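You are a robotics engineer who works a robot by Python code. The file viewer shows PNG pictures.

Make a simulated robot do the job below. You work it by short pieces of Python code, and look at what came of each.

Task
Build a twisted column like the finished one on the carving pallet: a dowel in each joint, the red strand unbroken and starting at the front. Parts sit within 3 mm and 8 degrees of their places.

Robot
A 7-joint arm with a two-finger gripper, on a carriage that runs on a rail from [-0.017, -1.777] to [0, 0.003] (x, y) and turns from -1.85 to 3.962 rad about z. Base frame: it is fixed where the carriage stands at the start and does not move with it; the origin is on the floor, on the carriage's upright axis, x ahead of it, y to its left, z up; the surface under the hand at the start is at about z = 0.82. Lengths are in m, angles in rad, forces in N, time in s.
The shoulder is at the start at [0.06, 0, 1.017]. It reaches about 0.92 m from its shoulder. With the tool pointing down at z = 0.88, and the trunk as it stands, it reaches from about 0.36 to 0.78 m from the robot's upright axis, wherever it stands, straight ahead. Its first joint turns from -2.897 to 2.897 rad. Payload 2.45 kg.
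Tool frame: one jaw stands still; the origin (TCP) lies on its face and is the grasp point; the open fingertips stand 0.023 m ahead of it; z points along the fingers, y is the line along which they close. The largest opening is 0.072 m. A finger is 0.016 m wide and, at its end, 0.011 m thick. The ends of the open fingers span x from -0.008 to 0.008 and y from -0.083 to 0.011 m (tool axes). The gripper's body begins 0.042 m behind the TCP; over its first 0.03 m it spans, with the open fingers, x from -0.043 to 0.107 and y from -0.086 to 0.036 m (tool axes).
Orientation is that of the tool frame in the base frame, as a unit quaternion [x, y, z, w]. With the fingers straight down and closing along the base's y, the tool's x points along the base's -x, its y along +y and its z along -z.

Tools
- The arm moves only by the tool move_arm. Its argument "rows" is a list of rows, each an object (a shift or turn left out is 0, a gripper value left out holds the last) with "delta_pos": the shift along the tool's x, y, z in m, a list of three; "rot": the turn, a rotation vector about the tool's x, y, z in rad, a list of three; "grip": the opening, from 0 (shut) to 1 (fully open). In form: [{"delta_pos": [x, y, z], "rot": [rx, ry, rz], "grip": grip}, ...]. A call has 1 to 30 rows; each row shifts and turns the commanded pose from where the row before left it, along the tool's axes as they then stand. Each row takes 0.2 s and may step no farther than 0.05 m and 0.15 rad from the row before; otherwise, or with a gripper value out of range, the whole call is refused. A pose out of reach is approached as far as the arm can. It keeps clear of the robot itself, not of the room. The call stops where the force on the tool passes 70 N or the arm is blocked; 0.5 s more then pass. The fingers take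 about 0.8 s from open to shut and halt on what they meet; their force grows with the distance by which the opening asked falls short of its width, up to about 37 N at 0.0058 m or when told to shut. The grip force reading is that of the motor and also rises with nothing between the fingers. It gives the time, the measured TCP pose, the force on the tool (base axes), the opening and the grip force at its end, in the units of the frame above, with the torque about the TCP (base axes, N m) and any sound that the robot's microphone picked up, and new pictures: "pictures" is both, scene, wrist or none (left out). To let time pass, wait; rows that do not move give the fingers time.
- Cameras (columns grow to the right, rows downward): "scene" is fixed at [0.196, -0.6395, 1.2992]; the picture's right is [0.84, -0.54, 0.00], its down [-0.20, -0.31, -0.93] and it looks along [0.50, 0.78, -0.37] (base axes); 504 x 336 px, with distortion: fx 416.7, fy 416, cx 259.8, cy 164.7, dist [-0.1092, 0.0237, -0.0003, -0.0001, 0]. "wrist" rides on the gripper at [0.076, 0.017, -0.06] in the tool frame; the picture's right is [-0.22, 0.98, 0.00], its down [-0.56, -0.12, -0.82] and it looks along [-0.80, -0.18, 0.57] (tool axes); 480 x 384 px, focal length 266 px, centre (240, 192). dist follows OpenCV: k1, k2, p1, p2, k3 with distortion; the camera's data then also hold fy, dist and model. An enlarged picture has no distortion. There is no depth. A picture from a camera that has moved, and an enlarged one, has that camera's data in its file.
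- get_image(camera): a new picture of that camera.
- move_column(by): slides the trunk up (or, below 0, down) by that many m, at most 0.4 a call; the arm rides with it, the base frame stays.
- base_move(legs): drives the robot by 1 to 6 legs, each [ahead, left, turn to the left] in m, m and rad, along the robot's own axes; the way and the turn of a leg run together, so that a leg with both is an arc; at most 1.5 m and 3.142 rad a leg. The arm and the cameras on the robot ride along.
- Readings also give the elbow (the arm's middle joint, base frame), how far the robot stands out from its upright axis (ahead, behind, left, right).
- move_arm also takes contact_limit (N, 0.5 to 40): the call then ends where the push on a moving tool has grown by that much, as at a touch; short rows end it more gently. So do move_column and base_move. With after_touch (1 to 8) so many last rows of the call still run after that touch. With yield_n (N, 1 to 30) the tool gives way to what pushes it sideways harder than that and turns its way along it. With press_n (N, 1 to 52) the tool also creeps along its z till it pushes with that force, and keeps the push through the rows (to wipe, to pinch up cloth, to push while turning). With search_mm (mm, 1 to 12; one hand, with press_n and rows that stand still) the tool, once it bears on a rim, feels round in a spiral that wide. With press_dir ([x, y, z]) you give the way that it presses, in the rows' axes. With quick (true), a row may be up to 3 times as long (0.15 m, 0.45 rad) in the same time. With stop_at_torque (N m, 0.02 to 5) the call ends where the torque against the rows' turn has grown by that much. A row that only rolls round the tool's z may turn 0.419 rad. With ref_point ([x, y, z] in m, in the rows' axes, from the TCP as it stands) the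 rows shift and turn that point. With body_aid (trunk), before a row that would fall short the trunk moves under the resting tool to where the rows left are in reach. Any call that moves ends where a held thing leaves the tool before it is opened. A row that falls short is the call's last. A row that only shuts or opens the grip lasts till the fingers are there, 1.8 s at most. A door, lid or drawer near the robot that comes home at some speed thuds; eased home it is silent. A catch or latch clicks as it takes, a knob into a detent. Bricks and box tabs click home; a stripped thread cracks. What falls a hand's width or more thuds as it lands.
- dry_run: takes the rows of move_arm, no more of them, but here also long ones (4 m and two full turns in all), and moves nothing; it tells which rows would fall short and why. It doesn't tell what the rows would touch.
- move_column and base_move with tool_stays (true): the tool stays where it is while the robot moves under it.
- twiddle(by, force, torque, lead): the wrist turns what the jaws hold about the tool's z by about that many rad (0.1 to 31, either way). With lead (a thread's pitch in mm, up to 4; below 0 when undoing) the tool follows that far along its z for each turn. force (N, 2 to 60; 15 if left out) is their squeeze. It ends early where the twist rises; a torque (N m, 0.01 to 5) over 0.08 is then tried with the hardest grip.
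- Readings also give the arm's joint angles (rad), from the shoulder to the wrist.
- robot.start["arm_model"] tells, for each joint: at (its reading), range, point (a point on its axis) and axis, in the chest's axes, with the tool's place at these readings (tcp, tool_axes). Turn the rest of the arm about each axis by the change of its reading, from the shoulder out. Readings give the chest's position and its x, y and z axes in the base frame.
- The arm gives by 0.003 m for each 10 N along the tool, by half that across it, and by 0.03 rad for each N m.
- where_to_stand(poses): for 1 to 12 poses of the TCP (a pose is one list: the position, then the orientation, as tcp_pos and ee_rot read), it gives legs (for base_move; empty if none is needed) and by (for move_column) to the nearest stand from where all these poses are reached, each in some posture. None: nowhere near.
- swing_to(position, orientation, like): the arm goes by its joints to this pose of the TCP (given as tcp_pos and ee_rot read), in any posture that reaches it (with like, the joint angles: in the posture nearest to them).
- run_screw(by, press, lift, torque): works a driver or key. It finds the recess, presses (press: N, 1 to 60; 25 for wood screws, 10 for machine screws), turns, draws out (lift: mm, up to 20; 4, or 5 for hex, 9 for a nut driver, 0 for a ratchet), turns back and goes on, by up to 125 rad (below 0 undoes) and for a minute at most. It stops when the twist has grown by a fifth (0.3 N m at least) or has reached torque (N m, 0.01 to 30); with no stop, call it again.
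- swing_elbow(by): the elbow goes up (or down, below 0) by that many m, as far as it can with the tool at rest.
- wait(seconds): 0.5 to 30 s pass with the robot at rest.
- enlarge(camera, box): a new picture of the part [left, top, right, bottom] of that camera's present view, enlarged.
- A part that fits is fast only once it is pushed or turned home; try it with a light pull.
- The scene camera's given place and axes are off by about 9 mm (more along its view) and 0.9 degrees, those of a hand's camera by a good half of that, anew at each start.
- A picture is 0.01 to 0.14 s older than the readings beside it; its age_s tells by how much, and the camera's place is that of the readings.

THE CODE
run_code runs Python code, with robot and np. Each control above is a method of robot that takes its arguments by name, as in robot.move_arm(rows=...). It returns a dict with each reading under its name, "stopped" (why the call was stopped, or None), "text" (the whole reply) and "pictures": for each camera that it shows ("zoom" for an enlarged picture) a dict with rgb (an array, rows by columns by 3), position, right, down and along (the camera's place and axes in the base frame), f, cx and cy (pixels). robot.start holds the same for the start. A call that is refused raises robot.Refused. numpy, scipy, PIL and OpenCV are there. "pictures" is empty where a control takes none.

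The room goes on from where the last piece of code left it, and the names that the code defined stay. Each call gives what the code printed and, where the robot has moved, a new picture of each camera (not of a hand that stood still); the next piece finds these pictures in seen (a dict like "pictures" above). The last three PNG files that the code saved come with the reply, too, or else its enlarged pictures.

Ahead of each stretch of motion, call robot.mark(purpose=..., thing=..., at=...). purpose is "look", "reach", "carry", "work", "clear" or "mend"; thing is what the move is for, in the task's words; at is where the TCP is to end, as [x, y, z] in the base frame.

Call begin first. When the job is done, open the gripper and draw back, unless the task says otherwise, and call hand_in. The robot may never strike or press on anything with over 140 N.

Request:
begin()

```text
The code runs in /workdir/runs/start0.
t: 0.0
tcp_pos: [0.3161, 0.0893, 1.1511]
ee_rot: [-0.001, 1.0, 0.0, 0.0]
wrist_force: [-0.7, -0.4, -0.6]
wrist_torque: [-0.03, -0.01, 0.04]
width: 0.0722
grip_force: 0.0
joint angles: [-0.564, -0.202, -0.188, 2.166, -0.435, 1.388, 0.002]
elbow: [0.0263, -0.0314, 1.4213]
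trunk travel left (down, up): [-0.5, 0.09]
robot x, y, heading: [0.0003, -0.0016, 0.0]
stands out: [0.366, 0.228, 0.236, 1.988]
chest position: [0.0008, -0.0007, 1.016]
chest axes: [[1.0, 0.0, 0.0], [0.0, 1.0, 0.0], [0.0, 0.0, 1.0]]
at 0 s; pictures: scene, wrist
```

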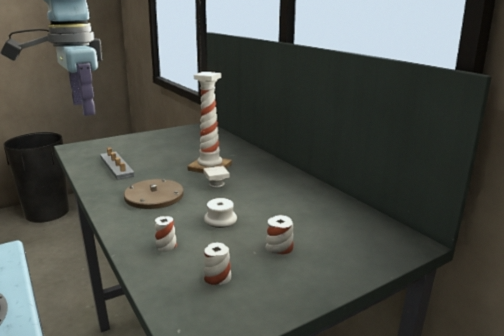

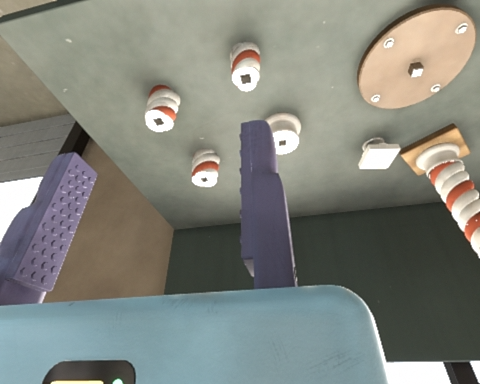

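```python
import pprint
print({k:v for k,v in robot.start.items() if k not in('pictures','text')})
for k,p in robot.start['pictures'].items():
    print(k,{a:b for a,b in p.items() if a!='rgb'})
from PIL import Image
def save(p,name,scale=1):
    im=Image.fromarray(np.asarray(p['rgb']).astype(np.uint8))
    if scale!=1: im=im.resize((int(im.width*scale),int(im.height*scale)),Image.LANCZOS)
    im.save(name)
def enl(cam,box,name,scale=1):
    r=robot.enlarge(camera=cam,box=box)
    p=r['pictures']['zoom']
    save(p,name,scale)
    return p
z1=enl('scene',[150,60,270,180],'a.png')
z2=enl('scene',[90,130,210,220],'b.png')
z3=enl('scene',[140,160,310,295],'c.png')
print(z1['rgb'].shape,{a:b for a,b in z1.items() if a!='rgb'})
```

```text
{'stopped': None, 't': 0.0, 'tcp_pos': [0.3161, 0.0893, 1.1511], 'ee_rot': [-0.001, 1.0, 0.0, 0.0], 'wrist_force': [-0.7, -0.4, -0.6], 'wrist_torque': [-0.03, -0.01, 0.04], 'width': 0.0722, 'grip_force': 0.0, 'joint angles': [-0.564, -0.202, -0.188, 2.166, -0.435, 1.388, 0.002], 'elbow': [0.0263, -0.0314, 1.4213], 'trunk travel left (down, up)': [-0.5, 0.09], 'robot x, y, heading': [0.0003, -0.0016, 0.0], 'stands out': [0.366, 0.228, 0.236, 1.988], 'chest position': [0.0008, -0.0007, 1.016], 'chest axes': [[1.0, 0.0, 0.0], [0.0, 1.0, 0.0], [0.0, 0.0, 1.0]], 'arm_model': {'at': [-0.56392, -0.20193, -0.18797, 2.16648, -0.43511, 1.38789, 0.00122], 'range': [[-2.86234, 2.86234], [-1.46608, 2.05949], [-2.56563, 2.56563], [0.03491, 2.56563], [-2.86234, 2.86234], [-2.86234, 2.86234], [-3.00197, 3.00197]], 'point': [[0.06, 0.0, -0.1684], [0.06, 0.0, 0.0], [0.0394, -0.013, 0.1193], [0.0261, -0.0299, 0.4052], [0.1286, 0.0112, 0.4004], [0.3162, 0.0896, 0.3152], [0.3162, 0.0896, 0.2452]], 'axis': [[0.0, 0.0, -1.0], [-0.5345, 0.8451, 0.0], [-0.1696, -0.1072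, 0.9797], [-0.3705, 0.9281, 0.0375], [0.8511, 0.3553, -0.3865], [-0.001, 0.8659, -0.5002], [0.0, -0.0001, -1.0]], 'slides': [False, False, False, False, False, False, False], 'tcp': [0.3162, 0.0896, 0.1336], 'tool_axes': [[-1.0, 0.0001, 0.0], [0.0001, 1.0, -0.0001], [0.0, -0.0001, -1.0]]}}
scene {'position': array([ 0.196 , -0.6395,  1.2992]), 'right': array([ 0.8404, -0.5419,  0.    ]), 'down': array([-0.1981, -0.3072, -0.9308]), 'along': array([ 0.5044,  0.7823, -0.3655]), 'f': 416.7, 'cx': 259.8, 'cy': 164.7, 'fy': 416.0, 'dist': array([-1.092e-01,  2.370e-02, -3.000e-04, -1.000e-04,  0.000e+00]), 'model': 'radial', 'age_s': 0.079}
wrist {'position': array([0.2407, 0.1075, 1.2094]), 'right': array([0.2192, 0.9757, 0.0015]), 'down': array([ 0.5601, -0.1271,  0.8186]), 'along': array([ 0.7988, -0.1787, -0.5743]), 'f': 265.7, 'cx': 240.0, 'cy': 192.0, 'age_s': 0.032}
(332, 504, 3) {'position': array([ 0.196 , -0.6395,  1.2992]), 'right': array([ 0.8404, -0.5419,  0.    ]), 'down': array([-0.1981, -0.3072, -0.9308]), 'along': array([ 0.5044,  0.7823, -0.3655]), 'f': 1134.6, 'cx': 389.5, 'cy': 289.6, 'age_s': 0.079}
at 0 s; pictures: a.png, b.png, c.png
```

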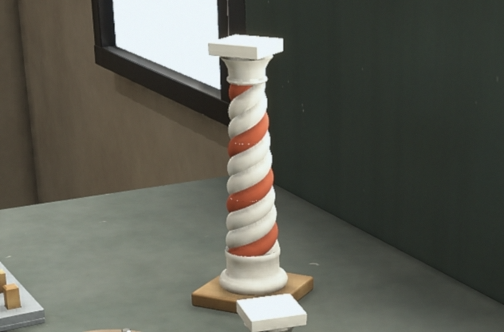

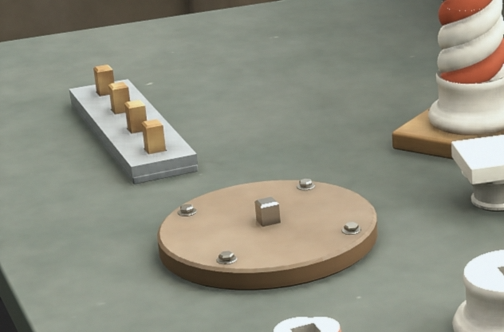

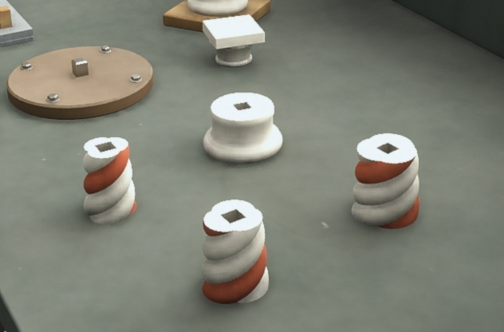

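```python
Z={}
def mont(ps,name,cols=3):
    ims=[np.asarray(p['rgb']).astype(np.uint8) for p in ps]
    h=max(i.shape[0] for i in ims); w=max(i.shape[1] for i in ims)
    rows=(len(ims)+cols-1)//cols
    M=np.zeros((rows*h,cols*w,3),np.uint8)
    for k,i in enumerate(ims):
        r,c=divmod(k,cols); M[r*h:r*h+i.shape[0],c*w:c*w+i.shape[1]]=i
    Image.fromarray(M).save(name)
def zoom(cam,cx,cy,w,h=None):
    if h is None: h=w*(2/3 if cam=='scene' else 0.8)
    r=robot.enlarge(camera=cam,box=[int(round(v)) for v in (cx-w/2,cy-h/2,cx+w/2,cy+h/2)])
    return r['pictures']['zoom']
for n,(x,y) in dict(A=(165,233),B=(217,264),C=(280,234),base=(220,212),cap=(216,176),peg=(154,192)).items():
    Z['s'+n]=zoom('scene',x,y,84)
mont([Z['s'+n] for n in ['A','B','C','base','cap','peg']],'a.png')
for n,(x,y) in dict(A=(245,67),B=(162,108),C=(205,169),base=(284,134),cap=(379,153),peg=(416,68)).items():
    Z['w'+n]=zoom('wrist',x,y,80)
mont([Z['w'+n] for n in ['A','B','C','base','cap','peg']],'b.png')
Z['sm1']=zoom('scene',208,95,84);Z['sm2']=zoom('scene',208,148,84);Z['sd']=zoom('scene',117,162,84)
Z['wm1']=zoom('wrist',440,160,80);Z['wm2']=zoom('wrist',440,220,80)
mont([Z[n] for n in ['sm1','sm2','sd','wm1','wm2']],'c.png')
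for k in ['sA','wA']: print(Z[k]['rgb'].shape,{a:b for a,b in Z[k].items() if a!='rgb'})
```

```text
(332, 504, 3) {'position': array([ 0.196 , -0.6395,  1.2992]), 'right': array([ 0.8404, -0.5419,  0.    ]), 'down': array([-0.1981, -0.3072, -0.9308]), 'along': array([ 0.5044,  0.7823, -0.3655]), 'f': 2395.8, 'cx': 804.3, 'cy': -233.0, 'age_s': 0.079}
(384, 480, 3) {'position': array([0.2407, 0.1075, 1.2094]), 'right': array([0.2192, 0.9757, 0.0015]), 'down': array([ 0.5601, -0.1271,  0.8186]), 'along': array([ 0.7988, -0.1787, -0.5743]), 'f': 1594.3, 'cx': 210.0, 'cy': 942.0, 'age_s': 0.032}
at 0 s; pictures: a.png, b.png, c.png
```

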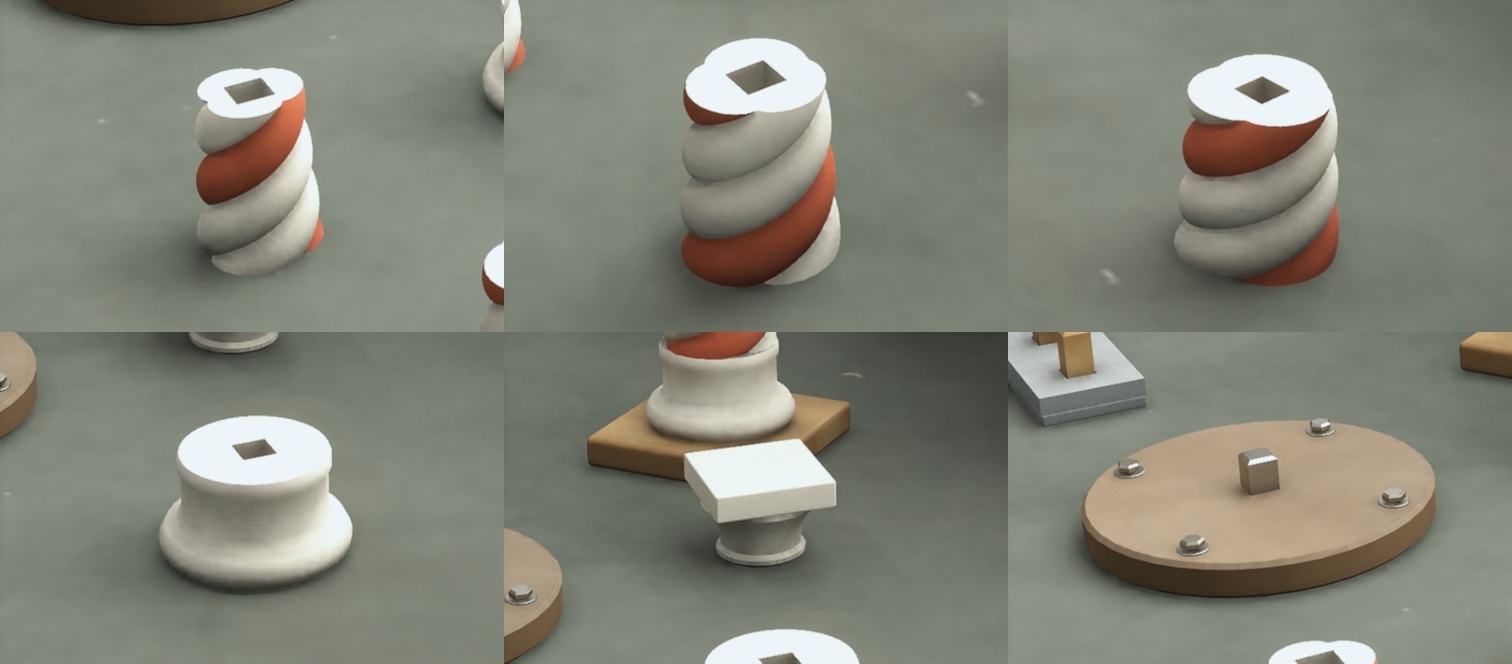

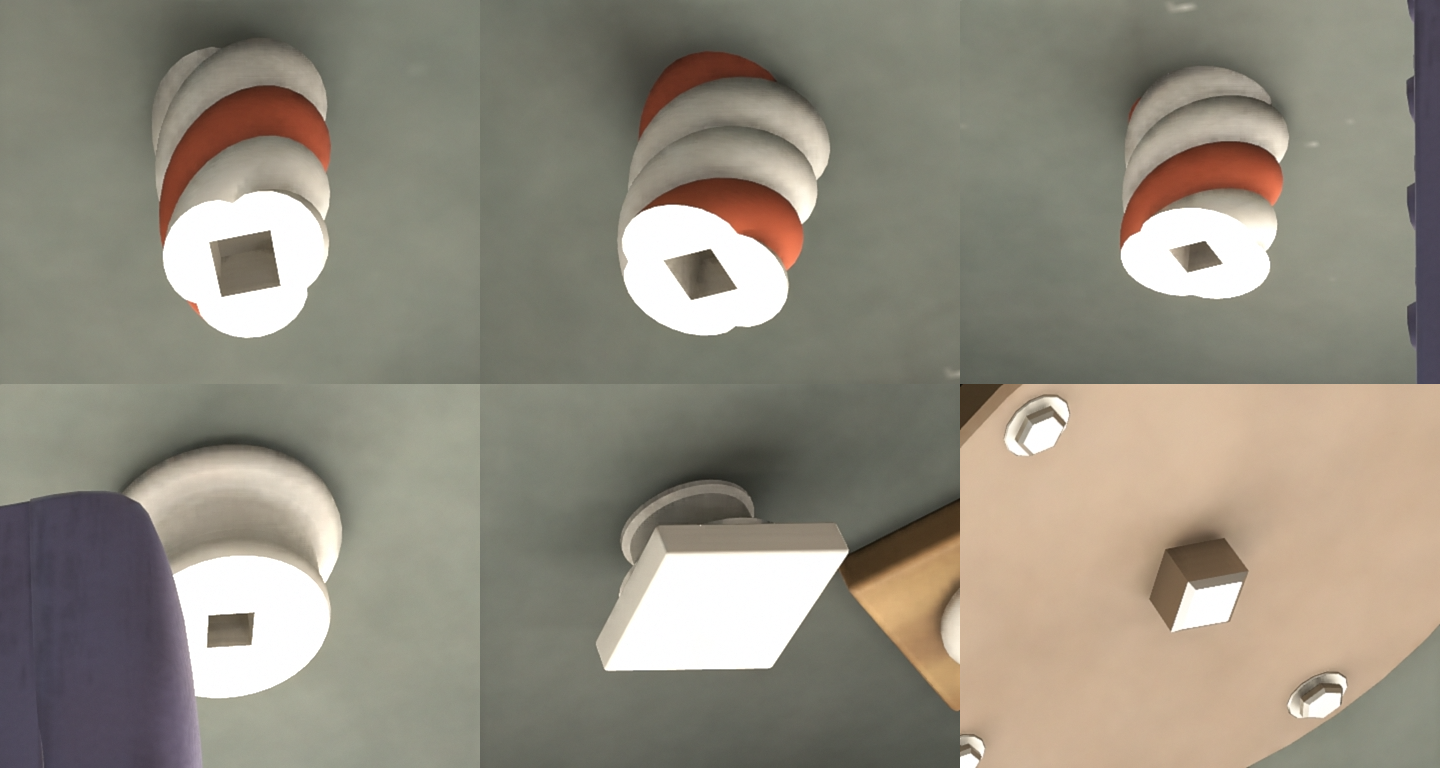

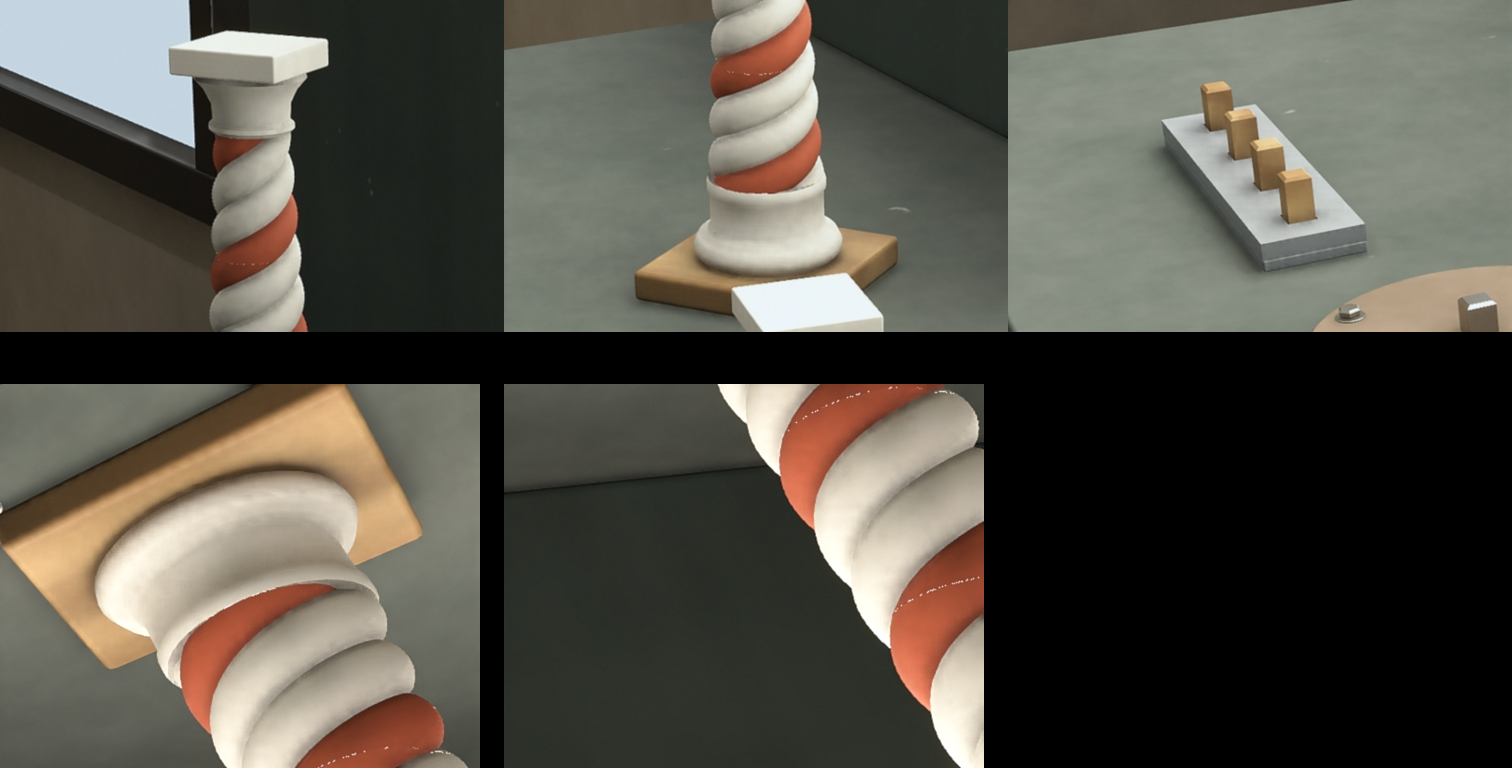

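```python
import cv2
from scipy.spatial.transform import Rotation as Rot
from scipy.optimize import least_squares
from scipy import ndimage as ndi
np.set_printoptions(precision=4,suppress=True,linewidth=150)
def camR(p):
    M=np.stack([p['right'],p['down'],p['along']],1).astype(float)
    U,_,Vt=np.linalg.svd(M); return U@Vt
def ray(p,uv):
    d=camR(p)@np.array([(uv[0]-p['cx'])/p['f'],(uv[1]-p['cy'])/p['f'],1.]); return np.array(p['position'],float),d/np.linalg.norm(d)
def onz(p,uv,z):
    o,d=ray(p,uv); return o+d*(z-o[2])/d[2]
def tri(rs):
    A=np.zeros((3,3));b=np.zeros(3)
    for o,d in rs:
        P=np.eye(3)-np.outer(d,d);A+=P;b+=P@o
    x=np.linalg.solve(A,b); return x,[np.linalg.norm(np.cross(x-o,d)) for o,d in rs]
def refine_poly(rgb,q,w=3.0,frac=(0.2,0.8),ch=None):
    g=np.asarray(rgb).astype(float); g=g.mean(2) if ch is None else g@np.array(ch,float)
    q=np.array(q,float); n=len(q); L=[]
    for i in range(n):
        a,b=q[i],q[(i+1)%n]; t=(b-a)/np.linalg.norm(b-a); nn=np.array([-t[1],t[0]])
        pts=[]
        for s in np.linspace(*frac,25):
            c=a+(b-a)*s; k=np.arange(-w,w+.01,0.25)
            pr=ndi.map_coordinates(g,[c[1]+k*nn[1],c[0]+k*nn[0]],order=1)
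            d=np.abs(np.gradient(ndi.gaussian_filter1d(pr,2))); d=np.clip(d-0.5*d.max(),0,None)
            pts.append(c+nn*(d@k)/max(d.sum(),1e-9))
        pts=np.array(pts); vx,vy,x0,y0=cv2.fitLine(pts.astype(np.float32),cv2.DIST_HUBER,0,0.01,0.01).ravel()
        L.append(np.cross([x0,y0,1.],[x0+vx,y0+vy,1.]))
    out=[]
    for i in range(n):
        x=np.cross(L[i-1],L[i]); out.append(x[:2]/x[2])
    return np.array(out)
def hole(p,seed,thr=205):
    g=np.asarray(p['rgb']).astype(float).mean(2)
    lab,_=ndi.label(g<thr); m=(lab==lab[int(seed[1]),int(seed[0])]).astype(np.uint8)
    c=max(cv2.findContours(m,cv2.RETR_EXTERNAL,cv2.CHAIN_APPROX_NONE)[0],key=len)
    c=cv2.convexHull(c)
    for e in np.linspace(1,20,60):
        q=cv2.approxPolyDP(c,e,True)
        if len(q)<=4: break
    q=q[:,0].astype(float)
    q=refine_poly(p['rgb'],q); return refine_poly(p['rgb'],q,2.5)
seeds=dict(sA=(250,91),sB=(252,77),sC=(254,90),sbase=(254,117),wA=(245,263),wB=(220,274),wC=(236,256),wbase=(230,245))
H={}
for k,s in seeds.items():
    H[k]=hole(Z[k],s)
def order(p,q,z):
    P=np.array([onz(p,u,z) for u in q]); c=P.mean(0); a=np.arctan2(*(P-c)[:,1::-1].T)%(2*np.pi)
    i=np.argsort(a); return q[i],np.degrees(a[i])
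for n in ['A','B','C','base']:
    for c in 'sw':
        H[c+n],a=order(Z[c+n],H[c+n],0.87); print(c+n,a)
    for i in range(4):
        print(n,*tri([ray(Z['s'+n],H['s'+n][i]),ray(Z['w'+n],H['w'+n][i])]))
```

```text
sA [ 44.1637 133.4959 224.7446 313.5135]
wA [ 44.0629 134.0911 224.2145 314.321 ]
A [0.4367 0.0789 0.8968] [np.float64(0.0018306250798207186), np.float64(0.001830625079820592)]
A [0.4234 0.0792 0.8968] [np.float64(0.0020690705028653814), np.float64(0.002069070502865449)]
A [0.4235 0.0662 0.8964] [np.float64(0.0020918220497971227), np.float64(0.0020918220497971197)]
A [0.4366 0.066  0.8964] [np.float64(0.0019165706647681193), np.float64(0.0019165706647681243)]
sB [ 49.1162 138.0282 229.0302 318.3386]
wB [ 48.5781 138.435  228.316  318.5475]
B [ 0.4791 -0.0628  0.8925] [np.float64(0.0011871924471413273), np.float64(0.0011871924471411463)]
B [ 0.4659 -0.0636  0.8925] [np.float64(0.001348276895936797), np.float64(0.0013482768959370162)]
B [ 0.4669 -0.0769  0.8921] [np.float64(0.0013142231937759838), np.float64(0.0013142231937758975)]
B [ 0.4802 -0.0761  0.8922] [np.float64(0.00115285077209581), np.float64(0.001152850772096004)]
sC [ 53.9665 142.5409 234.3631 322.7824]
wC [ 53.1574 142.9453 233.1906 323.1196]
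C [ 0.6306 -0.0424  0.8925] [np.float64(0.00022663142997267664), np.float64(0.00022663142997275627)]
C [ 0.6175 -0.0441  0.8926] [np.float64(0.0003598733485248272), np.float64(0.0003598733485248174)]
C [ 0.6199 -0.0572  0.8922] [np.float64(0.000292490410532018), np.float64(0.0002924904105321683)]
C [ 0.6329 -0.0554  0.8922] [np.float64(0.00018551731830636906), np.float64(0.00018551731830660452)]
sbase [ 37.0433 126.0039 217.0383 306.8176]
wbase [ 37.2281 126.5984 216.6998 306.3958]
base [0.5799 0.113  0.879 ] [np.float64(0.0005519217255516378), np.float64(0.0005519217255517238)]
base [0.5668 0.1147 0.8793] [np.float64(0.0007183780820507873), np.float64(0.0007183780820509471)]
base [0.5653 0.1022 0.8789] [np.float64(0.0007692688991105208), np.float64(0.0007692688991104093)]
base [0.5784 0.1002 0.8787] [np.float64(0.0005354324888989243), np.float64(0.0005354324888990381)]
at 0 s; pictures: none, as the robot has not moved
```

```python
def crop(p,box,s=3):
    im=Image.fromarray(np.asarray(p['rgb']).astype(np.uint8)).crop(box); return {'rgb':np.asarray(im.resize((im.width*s,im.height*s),Image.BICUBIC))}
mont([crop(Z['speg'],(210,100,290,180),8),crop(Z['wpeg'],(175,135,303,263),5)],'a.png',2)
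Z['sd']=zoom('scene',117,162,84)
mont([crop(Z['sd'],(140,60,380,280),5)],'b.png',1)
pairs={'b1':((312,92),(368,62)),}
# bolts
sb=[(121,133),(312,92),(385,163),(184,210)]
for u in sb: print('bolt s',onz(Z['speg'],u,0.835))
W0=robot.start['pictures']['wrist']
for u in [(389,44),(461,28),(436,89),(376,99)]: print('bolt w',onz(W0,u,0.835))
cs=[(181,121),(298,107),(331,147),(213,165)]
cw=[(185,171),(368,167),(293,283),(125,286)]
for u in cs: print('cap s',onz(Z['scap'],u,0.865))
for u in cw: print('cap w',onz(Z['wcap'],u,0.865))
Z['wpal']=zoom('wrist',416,58,140); Z['wfull']=zoom('wrist',240,192,480)
mont([Z['wpal'],zoom('wrist',258,150,80),zoom('wrist',70,185,80)],'c.png',3)
```

```text
bolt s [0.4562 0.4056 0.835 ]
bolt s [0.5473 0.4032 0.835 ]
bolt s [0.546  0.3091 0.835 ]
bolt s [0.4551 0.3113 0.835 ]
bolt w [0.4625 0.2673 0.835 ]
bolt w [0.4613 0.3545 0.835 ]
bolt w [0.5533 0.3557 0.835 ]
bolt w [0.552  0.2665 0.835 ]
cap s [0.6481 0.35   0.865 ]
cap s [0.7032 0.3358 0.865 ]
cap s [0.6923 0.2833 0.865 ]
cap s [0.637  0.2937 0.865 ]
cap w [0.6398 0.2631 0.865 ]
cap w [0.6503 0.3175 0.865 ]
cap w [0.7042 0.3074 0.865 ]
cap w [0.6934 0.2529 0.865 ]
Traceback (most recent call last):
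  File "code4", line 17, in <module>
    Z['wpal']=zoom('wrist',416,58,140); Z['wfull']=zoom('wrist',240,192,480)
              ~~~~^^^^^^^^^^^^^^^^^^^^
  File "code2", line 13, in zoom
    r=robot.enlarge(camera=cam,box=[int(round(v)) for v in (cx-w/2,cy-h/2,cx+w/2,cy+h/2)])
Refused: 486 is not a number from 0 to 480
at 0 s; pictures: a.png, b.png
```

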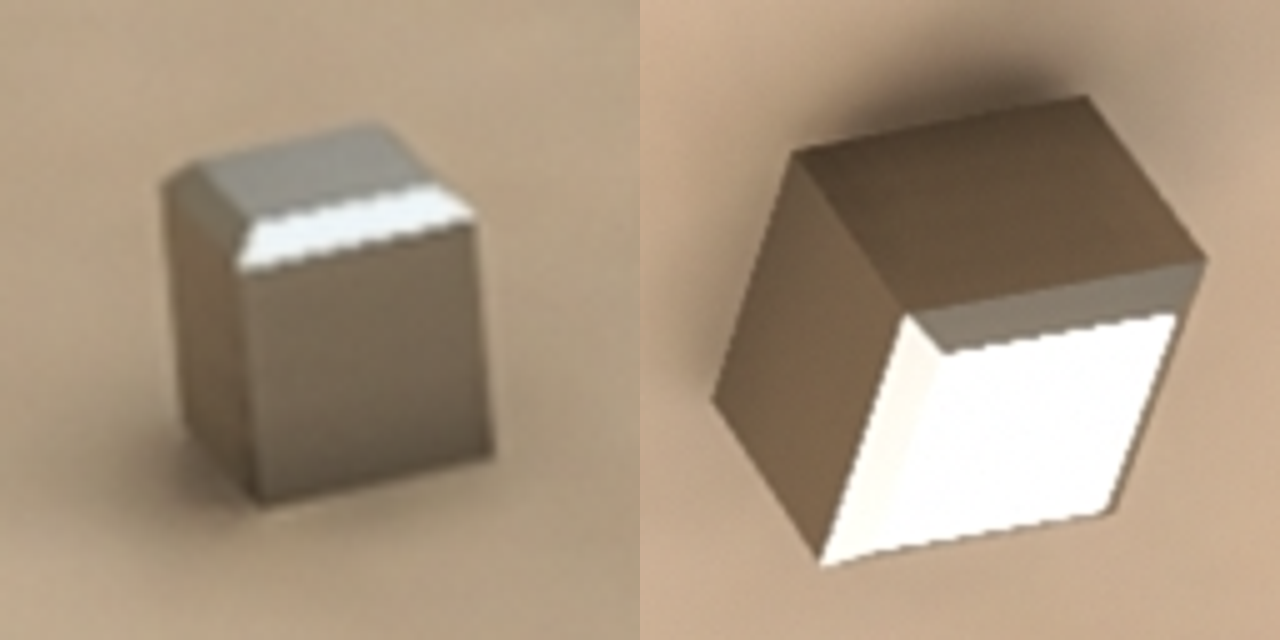

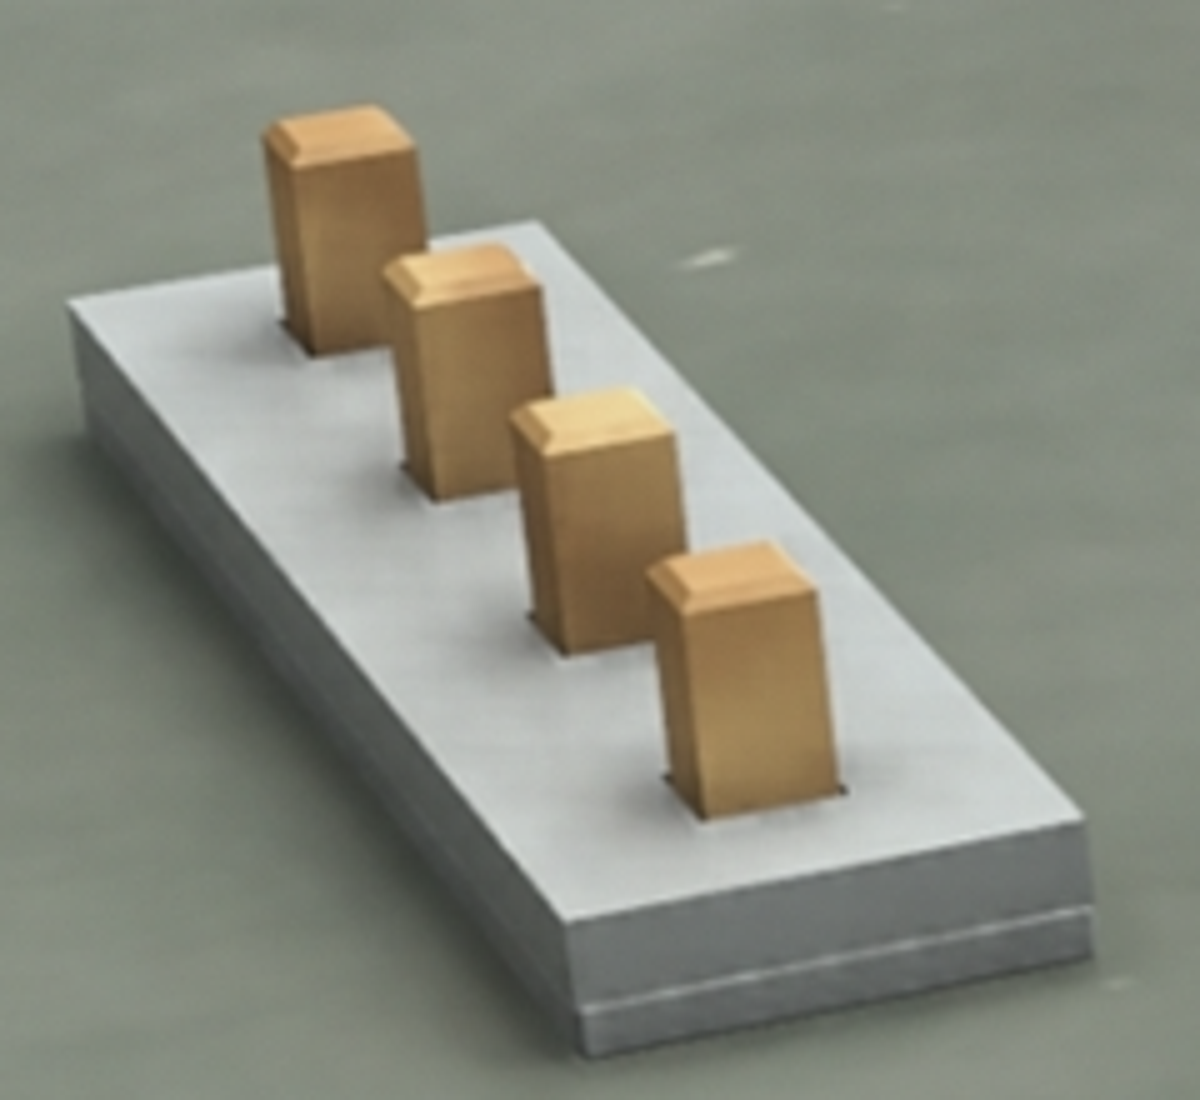

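```python
def zoom(cam,cx,cy,w,h=None):
    W,Hh=(504,336) if cam=='scene' else (480,384)
    if h is None: h=w*(2/3 if cam=='scene' else 0.8)
    w=int(round(w));h=int(round(h))
    l=int(np.clip(round(cx-w/2),0,W-w)); t=int(np.clip(round(cy-h/2),0,Hh-h))
    p=robot.enlarge(camera=cam,box=[l,t,l+w,t+h])['pictures']['zoom']; p['cam']=cam
    return p
for k in Z: Z[k]['cam']='scene' if k[0]=='s' else 'wrist'
def unc(u,off,s): return (np.array(u,float)+0.5)/s-0.5+np.array(off)
pegs=[unc(u,(210,100),8) for u in [(258,508),(496,457),(183,432),(240,272),(478,220),(160,186)]]
pegw=[unc((u[0]-640,u[1]),(175,135),5) for u in [(793,153),(712,400),(1088,96),(907,314),(820,566),(1207,258)]]
for a,b in zip(pegs,pegw): print('peg',*tri([ray(Z['speg'],a),ray(Z['wpeg'],b)]))
cw2=[cw[1],cw[2],cw[3],cw[0]]
for a,b in zip(cs,cw2): print('cap',*tri([ray(Z['scap'],a),ray(Z['wcap'],b)]))
Z['wpal']=zoom('wrist',410,58,140)
Z['wtab']=zoom('wrist',175,230,80); Z['stab']=zoom('scene',452,252,84)
Z['wf1']=zoom('wrist',258,150,100);Z['wf2']=zoom('wrist',70,185,100)
mont([Z['wpal'],Z['wtab'],Z['stab'],Z['wf1'],Z['wf2']],'c.png',3)
mont([crop(Z['sm2'],(120,130,410,330),4)],'a.png',1)
mont([crop(Z['scap'],(165,95,345,245),4),crop(Z['wcap'],(105,85,385,295),3)],'b.png',2)
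```

```text
peg [0.4772 0.2885 0.8625] [np.float64(0.0022959141372715388), np.float64(0.0022959141372715904)]
peg [0.49   0.2887 0.8619] [np.float64(0.0019591156983420656), np.float64(0.0019591156983420014)]
peg [0.4773 0.3007 0.8622] [np.float64(0.0023825122774689916), np.float64(0.0023825122774690168)]
peg [0.4773 0.2885 0.876 ] [np.float64(0.001995557573515932), np.float64(0.0019955575735158214)]
peg [0.49   0.2886 0.8756] [np.float64(0.001721437672751531), np.float64(0.0017214376727515167)]
peg [0.477  0.3001 0.8766] [np.float64(0.001958350855648405), np.float64(0.00195835085564841)]
cap [0.6279 0.3059 0.8842] [np.float64(0.00021573022827691755), np.float64(0.00021573022827659633)]
cap [0.6834 0.2983 0.8812] [np.float64(0.0005885344980575379), np.float64(0.0005885344980574337)]
cap [0.6718 0.2459 0.8822] [np.float64(0.0005689079785281796), np.float64(0.0005689079785280357)]
cap [0.6188 0.255  0.8831] [np.float64(5.97036846673537e-05), np.float64(5.970368466734658e-05)]
at 0 s; pictures: c.png, a.png, b.png
```

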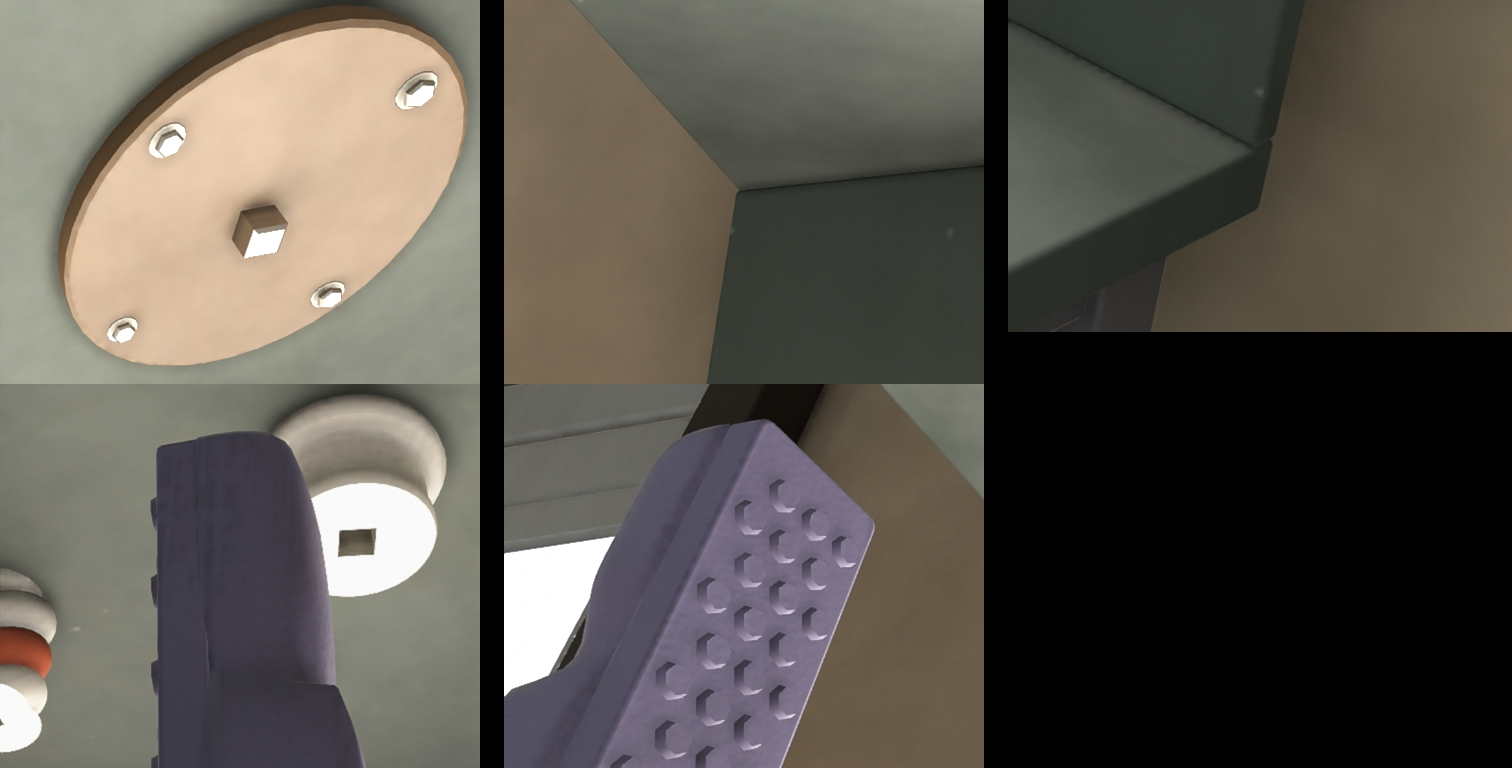

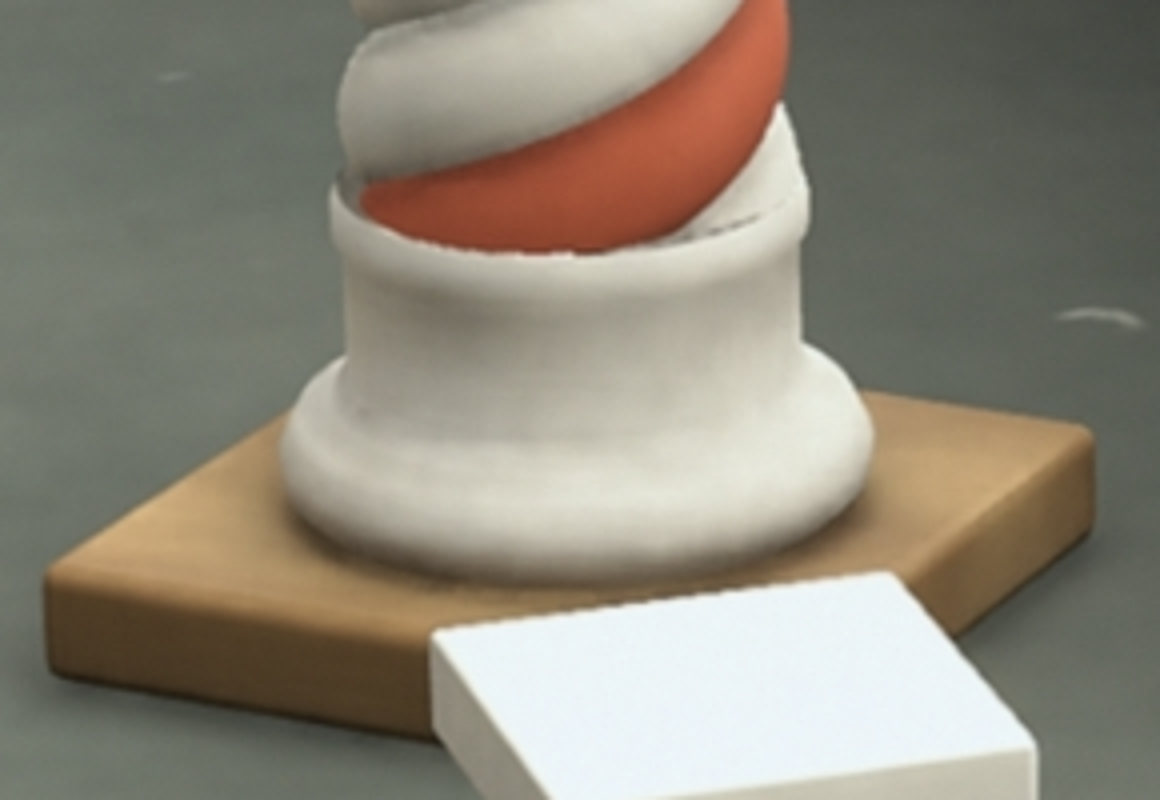

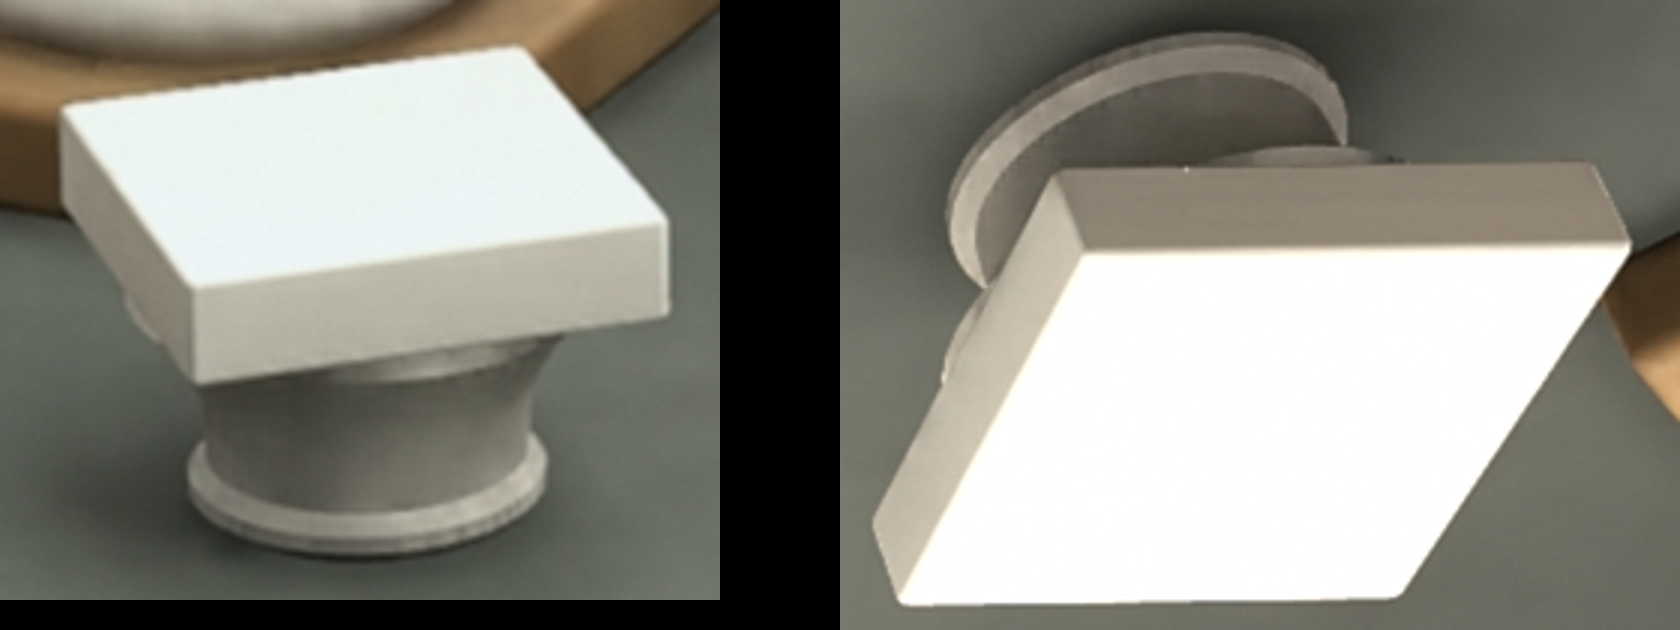

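```python
def proj0(p,X):
    v=camR(p).T@(np.array(X)-p['position']); return np.array([p['cx']+p['f']*v[0]/v[2],p['cy']+p['f']*v[1]/v[2]])-0.5
S=robot.start
R0=Rot.from_quat(S['ee_rot']).as_matrix(); t0=np.array(S['tcp_pos'])
for k,x in [('wf2',(0.008,-0.072,0.023)),('wf2',(-0.008,-0.072,0.023)),('wf1',(0.008,0,0.023)),('wf1',(0.008,0,0))]:
    print(k,x,proj0(Z[k],t0+R0@x))
Z['sf']=zoom('scene',84,92,84)
for x in [(0.008,-0.072,0.023),(-0.008,-0.072,0.023),(0.008,0,0.023),(-0.008,0,0.023)]: print(x,proj0(Z['sf'],t0+R0@x))
mont([crop(Z['sf'],(130,0,400,332),3)],'a.png',1)
r=robot.get_image(camera='wrist'); print(r['text']); print({a:b for a,b in r['pictures']['wrist'].items() if a!='rgb'})
print([k for k in r])
```

```text
wf2 (0.008, -0.072, 0.023) [254.5609  36.6392]
wf2 (-0.008, -0.072, 0.023) [368.3947 143.414 ]
wf1 (0.008, 0, 0.023) [114.8239  67.6369]
wf1 (0.008, 0, 0) [109.7177 285.2703]
(0.008, -0.072, 0.023) [298.453  345.5065]
(-0.008, -0.072, 0.023) [359.2246 336.9886]
(0.008, 0, 0.023) [244.9074 290.4604]
(-0.008, 0, 0.023) [301.3981 283.2687]
taken
{'position': array([0.2407, 0.1075, 1.2094]), 'right': array([0.2192, 0.9757, 0.0015]), 'down': array([ 0.5601, -0.1271,  0.8186]), 'along': array([ 0.7988, -0.1787, -0.5743]), 'f': 265.7, 'cx': 240.0, 'cy': 192.0, 'age_s': 0.032}
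['stopped', 'text', 'taken', 'pictures']
at 0 s; pictures: a.png
```

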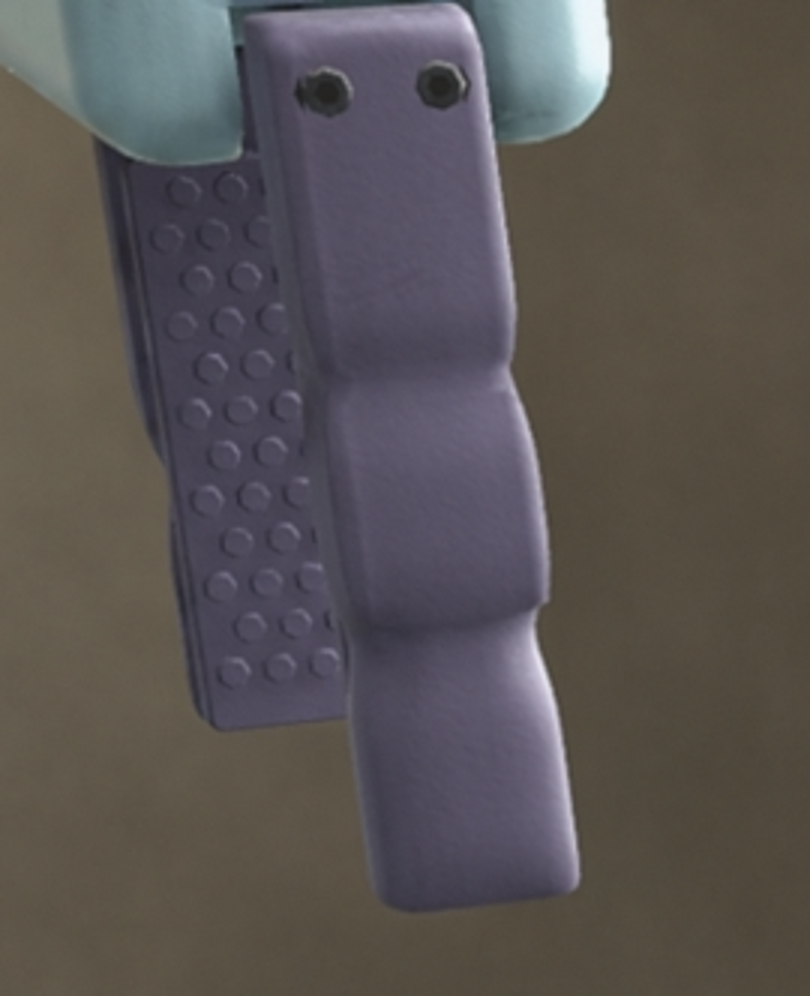

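```python
PAR={}  # name -> [value, prior, sigma]
def par(n,v,sig=None):
    v=np.atleast_1d(np.array(v,float)); PAR[n]=[v.copy(),v.copy(),np.ones_like(v)*(10. if sig is None else np.array(sig,float))]
def V(n): return PAR[n][0]
par('sc',np.zeros(6),[.007,.007,.012,.012,.012,.012])
par('wc',np.zeros(6),[.004,.004,.006,.007,.007,.007])
Rm0=R0.T@camR(W0); tm0=np.array([0.076,0.017,-0.06])
VIEWS={}
def addview(n,r,pic=None):
    VIEWS[n]=dict(t=np.array(r['tcp_pos']),R=Rot.from_quat(r['ee_rot']).as_matrix(),pic=pic,r={k:v for k,v in r.items() if k!='pictures'})
    par('v_'+n,np.zeros(6),[.0006]*3+[.002]*3)
addview('0',S,W0)
for k in Z:
    if Z[k]['cam']=='wrist': Z[k]['view']='0'
def rv(v): return cv2.Rodrigues(np.array(v,float))[0]
def toolpose(n):
    w=VIEWS[n]; d=V('v_'+n); return w['t']+d[:3], rv(d[3:])@w['R']
def campose(p):
    if p['cam']=='scene':
        R=camR(p); d=V('sc'); return p['position']+R@d[:3], R@rv(d[3:])
    t,R=toolpose(p['view']); d=V('wc')
    return t+R@(tm0+Rm0@d[:3]), R@Rm0@rv(d[3:])
def proj(p,X):
    o,R=campose(p); v=(np.atleast_2d(X)-o)@R
    return np.c_[p['cx']+p['f']*v[:,0]/v[:,2],p['cy']+p['f']*v[:,1]/v[:,2]]-0.5
def ray(p,uv):
    o,R=campose(p); d=R@np.array([(uv[0]+.5-p['cx'])/p['f'],(uv[1]+.5-p['cy'])/p['f'],1.]); return o,d/np.linalg.norm(d)
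def Rz(a): c,s=np.cos(a),np.sin(a); return np.array([[c,-s,0],[s,c,0],[0,0,1]])
SQ=np.array([[1,1,0],[-1,1,0],[-1,-1,0],[1,-1,0]])*0.5
def place(n,L): v=V(n); return np.atleast_2d(L)@Rz(v[3]).T+v[:3]
OBS={}
def obs(name,p,uv,fn,sig): OBS[name]=(lambda p=p,uv=np.array(uv,float),fn=fn,sig=sig:((proj(p,fn())-uv)/sig).ravel(),sig)
def solve(free=None,only=None,verbose=True):
    names=list(PAR) if free is None else free
    ob=list(OBS) if only is None else only
    sz=[len(V(n)) for n in names]; idx=np.cumsum([0]+sz)
    def setx(x):
        for i,n in enumerate(names): PAR[n][0]=x[idx[i]:idx[i+1]].copy()
    def f(x):
        setx(x); return np.concatenate([OBS[o][0]() for o in ob]+[(PAR[n][0]-PAR[n][1])/PAR[n][2] for n in names])
    x0=np.concatenate([V(n) for n in names])
    s=least_squares(f,x0,x_scale=0.001,loss='soft_l1',f_scale=2.0,max_nfev=40); setx(s.x)
    C=np.linalg.pinv(s.jac.T@s.jac); sd=np.sqrt(np.diag(C))
    global SD; SD={n:sd[idx[i]:idx[i+1]] for i,n in enumerate(names)}
    if verbose:
        for n in names:
            if verbose is True or n in verbose: print(n,V(n),'+-',SD[n])
        print({o:round(float(np.sqrt(np.mean(OBS[o][0]()**2))),1) for o in ob})
par('hs',0.0132,0.002)
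for n,v in dict(A=(0.43,0.073,0.89,-0.015),B=(0.473,-0.07,0.89,0.06),C=(0.625,-0.05,0.89,0.14),base=(0.572,0.107,0.875,-0.14)).items():
    par(n,v)
    for c in 'sw': obs(c+n,Z[c+n],H[c+n],lambda n=n:place(n,SQ*V('hs')),0.6)
OBS['eqh']=(lambda:np.array([V('A')[2]-V('B')[2],V('A')[2]-V('C')[2]])/0.0003,1)
par('peg',(0.483,0.295,0.855,0)); par('pegd',(0.012,0.014))
def pegpts():
    s,h=V('pegd'); L=SQ[[2,3,1]]*s; return place('peg',np.r_[L,L+[0,0,h]])
obs('speg',Z['speg'],pegs,pegpts,0.7); obs('wpeg',Z['wpeg'],pegw,pegpts,0.7)
par('bolt',(0.088,0.001,0.0))
def boltpts():
    s,h,a=V('bolt'); return place('peg',(SQ[[1,0,3,2]]*s)@Rz(a).T+[0,0,h])
obs('sbolt',Z['speg'],[(121,138),(312.5,97),(385,168),(184.5,215)],boltpts,1.5)
obs('wbolt',Z['wpal'],[(416,90.5),(327.5,294),(122,330),(167,140)],boltpts,1.0)
par('cap',(0.65,0.276,0.88,-0.19)); par('capd',(0.053,0.011))
cs=[unc(u,(165,95),4) for u in [(60,106),(522,44),(670,220),(194,289),(196,386),(670,316),(60,198)]]
cw2=[unc((u[0]-840,u[1]),(105,85),3) for u in [(1636,244),(1400,598),(897,606),(1086,252),(1058,171),(871,524),(1592,162)]]
def cappts():
    s,h=V('capd'); return place('cap',np.r_[SQ[[1,0,3,2]]*s,SQ[[2,3,1]]*s-[0,0,h]])
obs('scap',Z['scap'],cs,cappts,1.0);obs('wcap',Z['wcap'],cw2,cappts,1.0)
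par('tab',(0.93,-0.25,0.83))
obs('stab',Z['stab'],[(248,145)],lambda:V('tab'),3);obs('wtab',Z['wtab'],[(234,190)],lambda:V('tab'),2)
def tp(view,L):
    t,R=toolpose(view); return np.atleast_2d(L)@R.T+t
par('fing',(0.008,0.0004,0.023),(0.0004,0.0004,0.0005))
def fpts(which,w=0.072):
    a,b,c=V('fing'); P={'f+':(a,b,c),'f-':(-a,b,c),'m+':(a,-w-b,c),'m-':(-a,-w-b,c)}; return np.array([P[k] for k in which])
obs('wf2',Z['wf2'],[(263,33),(374,141)],lambda:tp('0',fpts(['m+','m-'])),3)
obs('wf1',Z['wf1'],[(157,62)],lambda:tp('0',fpts(['f+'])),2)
obs('sf',Z['sf'],[(201,244)],lambda:tp('0',fpts(['f+'])),1.5)
solve()
```

```text
sc [ 0.0012  0.0061  0.0063 -0.0036  0.0121 -0.0109] +- [0.004  0.002  0.0069 0.0024 0.0041 0.002 ]
wc [-0.0018 -0.0009  0.0036  0.003   0.0046 -0.0029] +- [0.0006 0.0006 0.0011 0.0026 0.004  0.0027]
v_0 [-0.      0.      0.      0.0002  0.0002  0.0001] +- [0.0006 0.0006 0.0006 0.0019 0.0019 0.002 ]
hs [0.0134] +- [0.0001]
A [ 0.441   0.069   0.8819 -0.0112] +- [0.0017 0.001  0.0027 0.0077]
B [ 0.4822 -0.0767  0.882   0.0659] +- [0.0022 0.0017 0.0027 0.0082]
C [ 0.6369 -0.0548  0.8818  0.1495] +- [0.0037 0.002  0.0028 0.0102]
base [ 0.5872  0.1064  0.8638 -0.1397] +- [0.0032 0.0016 0.0029 0.0099]
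peg [ 0.5016  0.3061  0.8378 -0.0074] +- [0.0026 0.003  0.0033 0.009 ]
pegd [0.0129 0.0142] +- [0.0002 0.0002]
bolt [ 0.0876  0.0008 -0.0003] +- [0.001  0.0003 0.0085]
cap [ 0.6715  0.2847  0.8626 -0.1948] +- [0.0042 0.0031 0.0031 0.0052]
capd [0.0555 0.0118] +- [0.0006 0.0003]
tab [ 0.9335 -0.2593  0.8223] +- [0.0073 0.0044 0.0037]
fing [0.0078 0.0006 0.0229] +- [0.0002 0.0003 0.0005]
{'sA': 0.3, 'wA': 0.3, 'sB': 0.2, 'wB': 0.2, 'sC': 0.2, 'wC': 0.3, 'sbase': 0.2, 'wbase': 0.5, 'eqh': 0.3, 'speg': 0.6, 'wpeg': 0.3, 'sbolt': 0.2, 'wbolt': 0.4, 'scap': 0.5, 'wcap': 0.5, 'stab': 0.4, 'wtab': 0.4, 'wf2': 0.2, 'wf1': 0.1, 'sf': 0.2}
at 0 s; pictures: none, as the robot has not moved
```

```python
def redness(p):
    a=np.asarray(p['rgb']).astype(float); return (a[...,0]-a[...,1])/(a[...,0]+a[...,1]+1)
def topcontour(p,seed,thr=238):
    g=np.asarray(p['rgb']).astype(float)[...,2]
    m=ndi.binary_fill_holes(ndi.binary_opening(g>thr,iterations=1)); lab,_=ndi.label(m); m=lab==lab[int(seed[1]),int(seed[0])]
    return max(cv2.findContours(m.astype(np.uint8),cv2.RETR_EXTERNAL,cv2.CHAIN_APPROX_NONE)[0],key=len)[:,0].astype(float)
def rad3(th,rc,rs,ph):
    d=(th-ph+np.pi/3)%(2*np.pi/3)-np.pi/3
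    return rc*np.cos(d)+np.sqrt(np.maximum(rs**2-(rc*np.sin(d))**2,0))
TOP={}
for n in 'ABC':
  for c in 'ws':
    p=Z[c+n]; ct=topcontour(p,seeds[c+n]); P=np.array([onz(p,u,V(n)[2]) for u in ct])-V(n)[:3]
    best=None
    for ph in np.radians([0,30,60,90]):
        s=least_squares(lambda x:1000*(np.hypot(P[:,0]-x[3],P[:,1]-x[4])-rad3(np.arctan2(P[:,1]-x[4],P[:,0]-x[3]),*x[:3])),[0.008,0.014,ph,0,0],loss='soft_l1',f_scale=0.2)
        if best is None or s.cost<best.cost: best=s
    print(c,n,best.x[[0,1,3,4]]*1000,np.degrees(best.x[2])%120,'rel hole',np.degrees(best.x[2]-V(n)[3])%120,best.cost)
    if c=='w': TOP[n]=best.x[:3]
p=Z['sbase']; ct=topcontour(p,seeds['sbase']); P=np.array([onz(p,u,V('base')[2]) for u in ct])-V('base')[:3]; print('base top r',np.hypot(P[:,0],P[:,1]).mean())
# unwrap surfaces
def unwrap(p,c,z0,z1,r0,r1,nz=120):
    th=np.radians(np.arange(0,360,0.5)); zz=np.linspace(z1,z0,nz); rr=np.linspace(r1,r0,nz)
    X=np.stack([c[0]+rr[:,None]*np.cos(th),c[1]+rr[:,None]*np.sin(th),zz[:,None]+0*th],-1)
    uv=proj(p,X.reshape(-1,3)).reshape(nz,-1,2).astype(np.float32)
    im=cv2.remap(np.asarray(p['rgb']).astype(np.uint8),uv[...,0],uv[...,1],cv2.INTER_LINEAR)
    o=campose(p)[0]; az=np.arctan2(o[1]-c[1],o[0]-c[0]); im[:,np.cos(th-az)<0.1]=0
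    for a in range(0,360,45): im[:,2*a]=(0,255,0) if a%90==0 else (0,100,255)
    return {'rgb':im}
L=[]
for n in 'CBA':
    r1=TOP[n][0]+TOP[n][1]-0.003
    for c in 'sw': L.append(unwrap(Z[c+n],V(n),V(n)[2]-0.06,V(n)[2],r1+0.003,r1,240))
mont(L,'a.png',2)
# sample
for u in [(42,572),(1097,428)]: print('plinth s',onz(Z['sm2'],unc(u,(120,130),4),0.834))
for u in [(423,149),(110,285),(3,163)]: print('plinth w',onz(Z['wm1'],u,0.834))
```

```text
w A [ 5.2325 13.1192  0.0285  0.0758] 118.68177039843127 rel hole 119.32617949936127 7.64328440770548
s A [ 5.5881 12.206  -0.052  -0.0524] 119.95713265546624 rel hole 0.6015417563962353 5.956422178736587
w B [ 5.7202 16.0967 -0.0202  0.0193] 63.928003344187054 rel hole 60.15019629099509 3.9623797062421784
s B [ 5.6585 15.7188  0.045   0.0062] 63.1922678060497 rel hole 59.41446075285772 5.354092512732312
w C [ 5.1461 20.0482 -0.0765  0.2499] 38.0006287371448 rel hole 29.43442403281693 55.12253887611166
s C [ 5.8625 18.8365  0.0636 -0.0068] 39.3382461092596 rel hole 30.772041404931727 9.42718249783098
base top r 0.028151424046749522
plinth s [0.6473 0.4238 0.834 ]
plinth s [0.7845 0.3996 0.834 ]
plinth w [0.7269 0.4767 0.834 ]
plinth w [0.7842 0.3969 0.834 ]
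plinth w [0.7037 0.3398 0.834 ]
at 0 s; pictures: a.png
```

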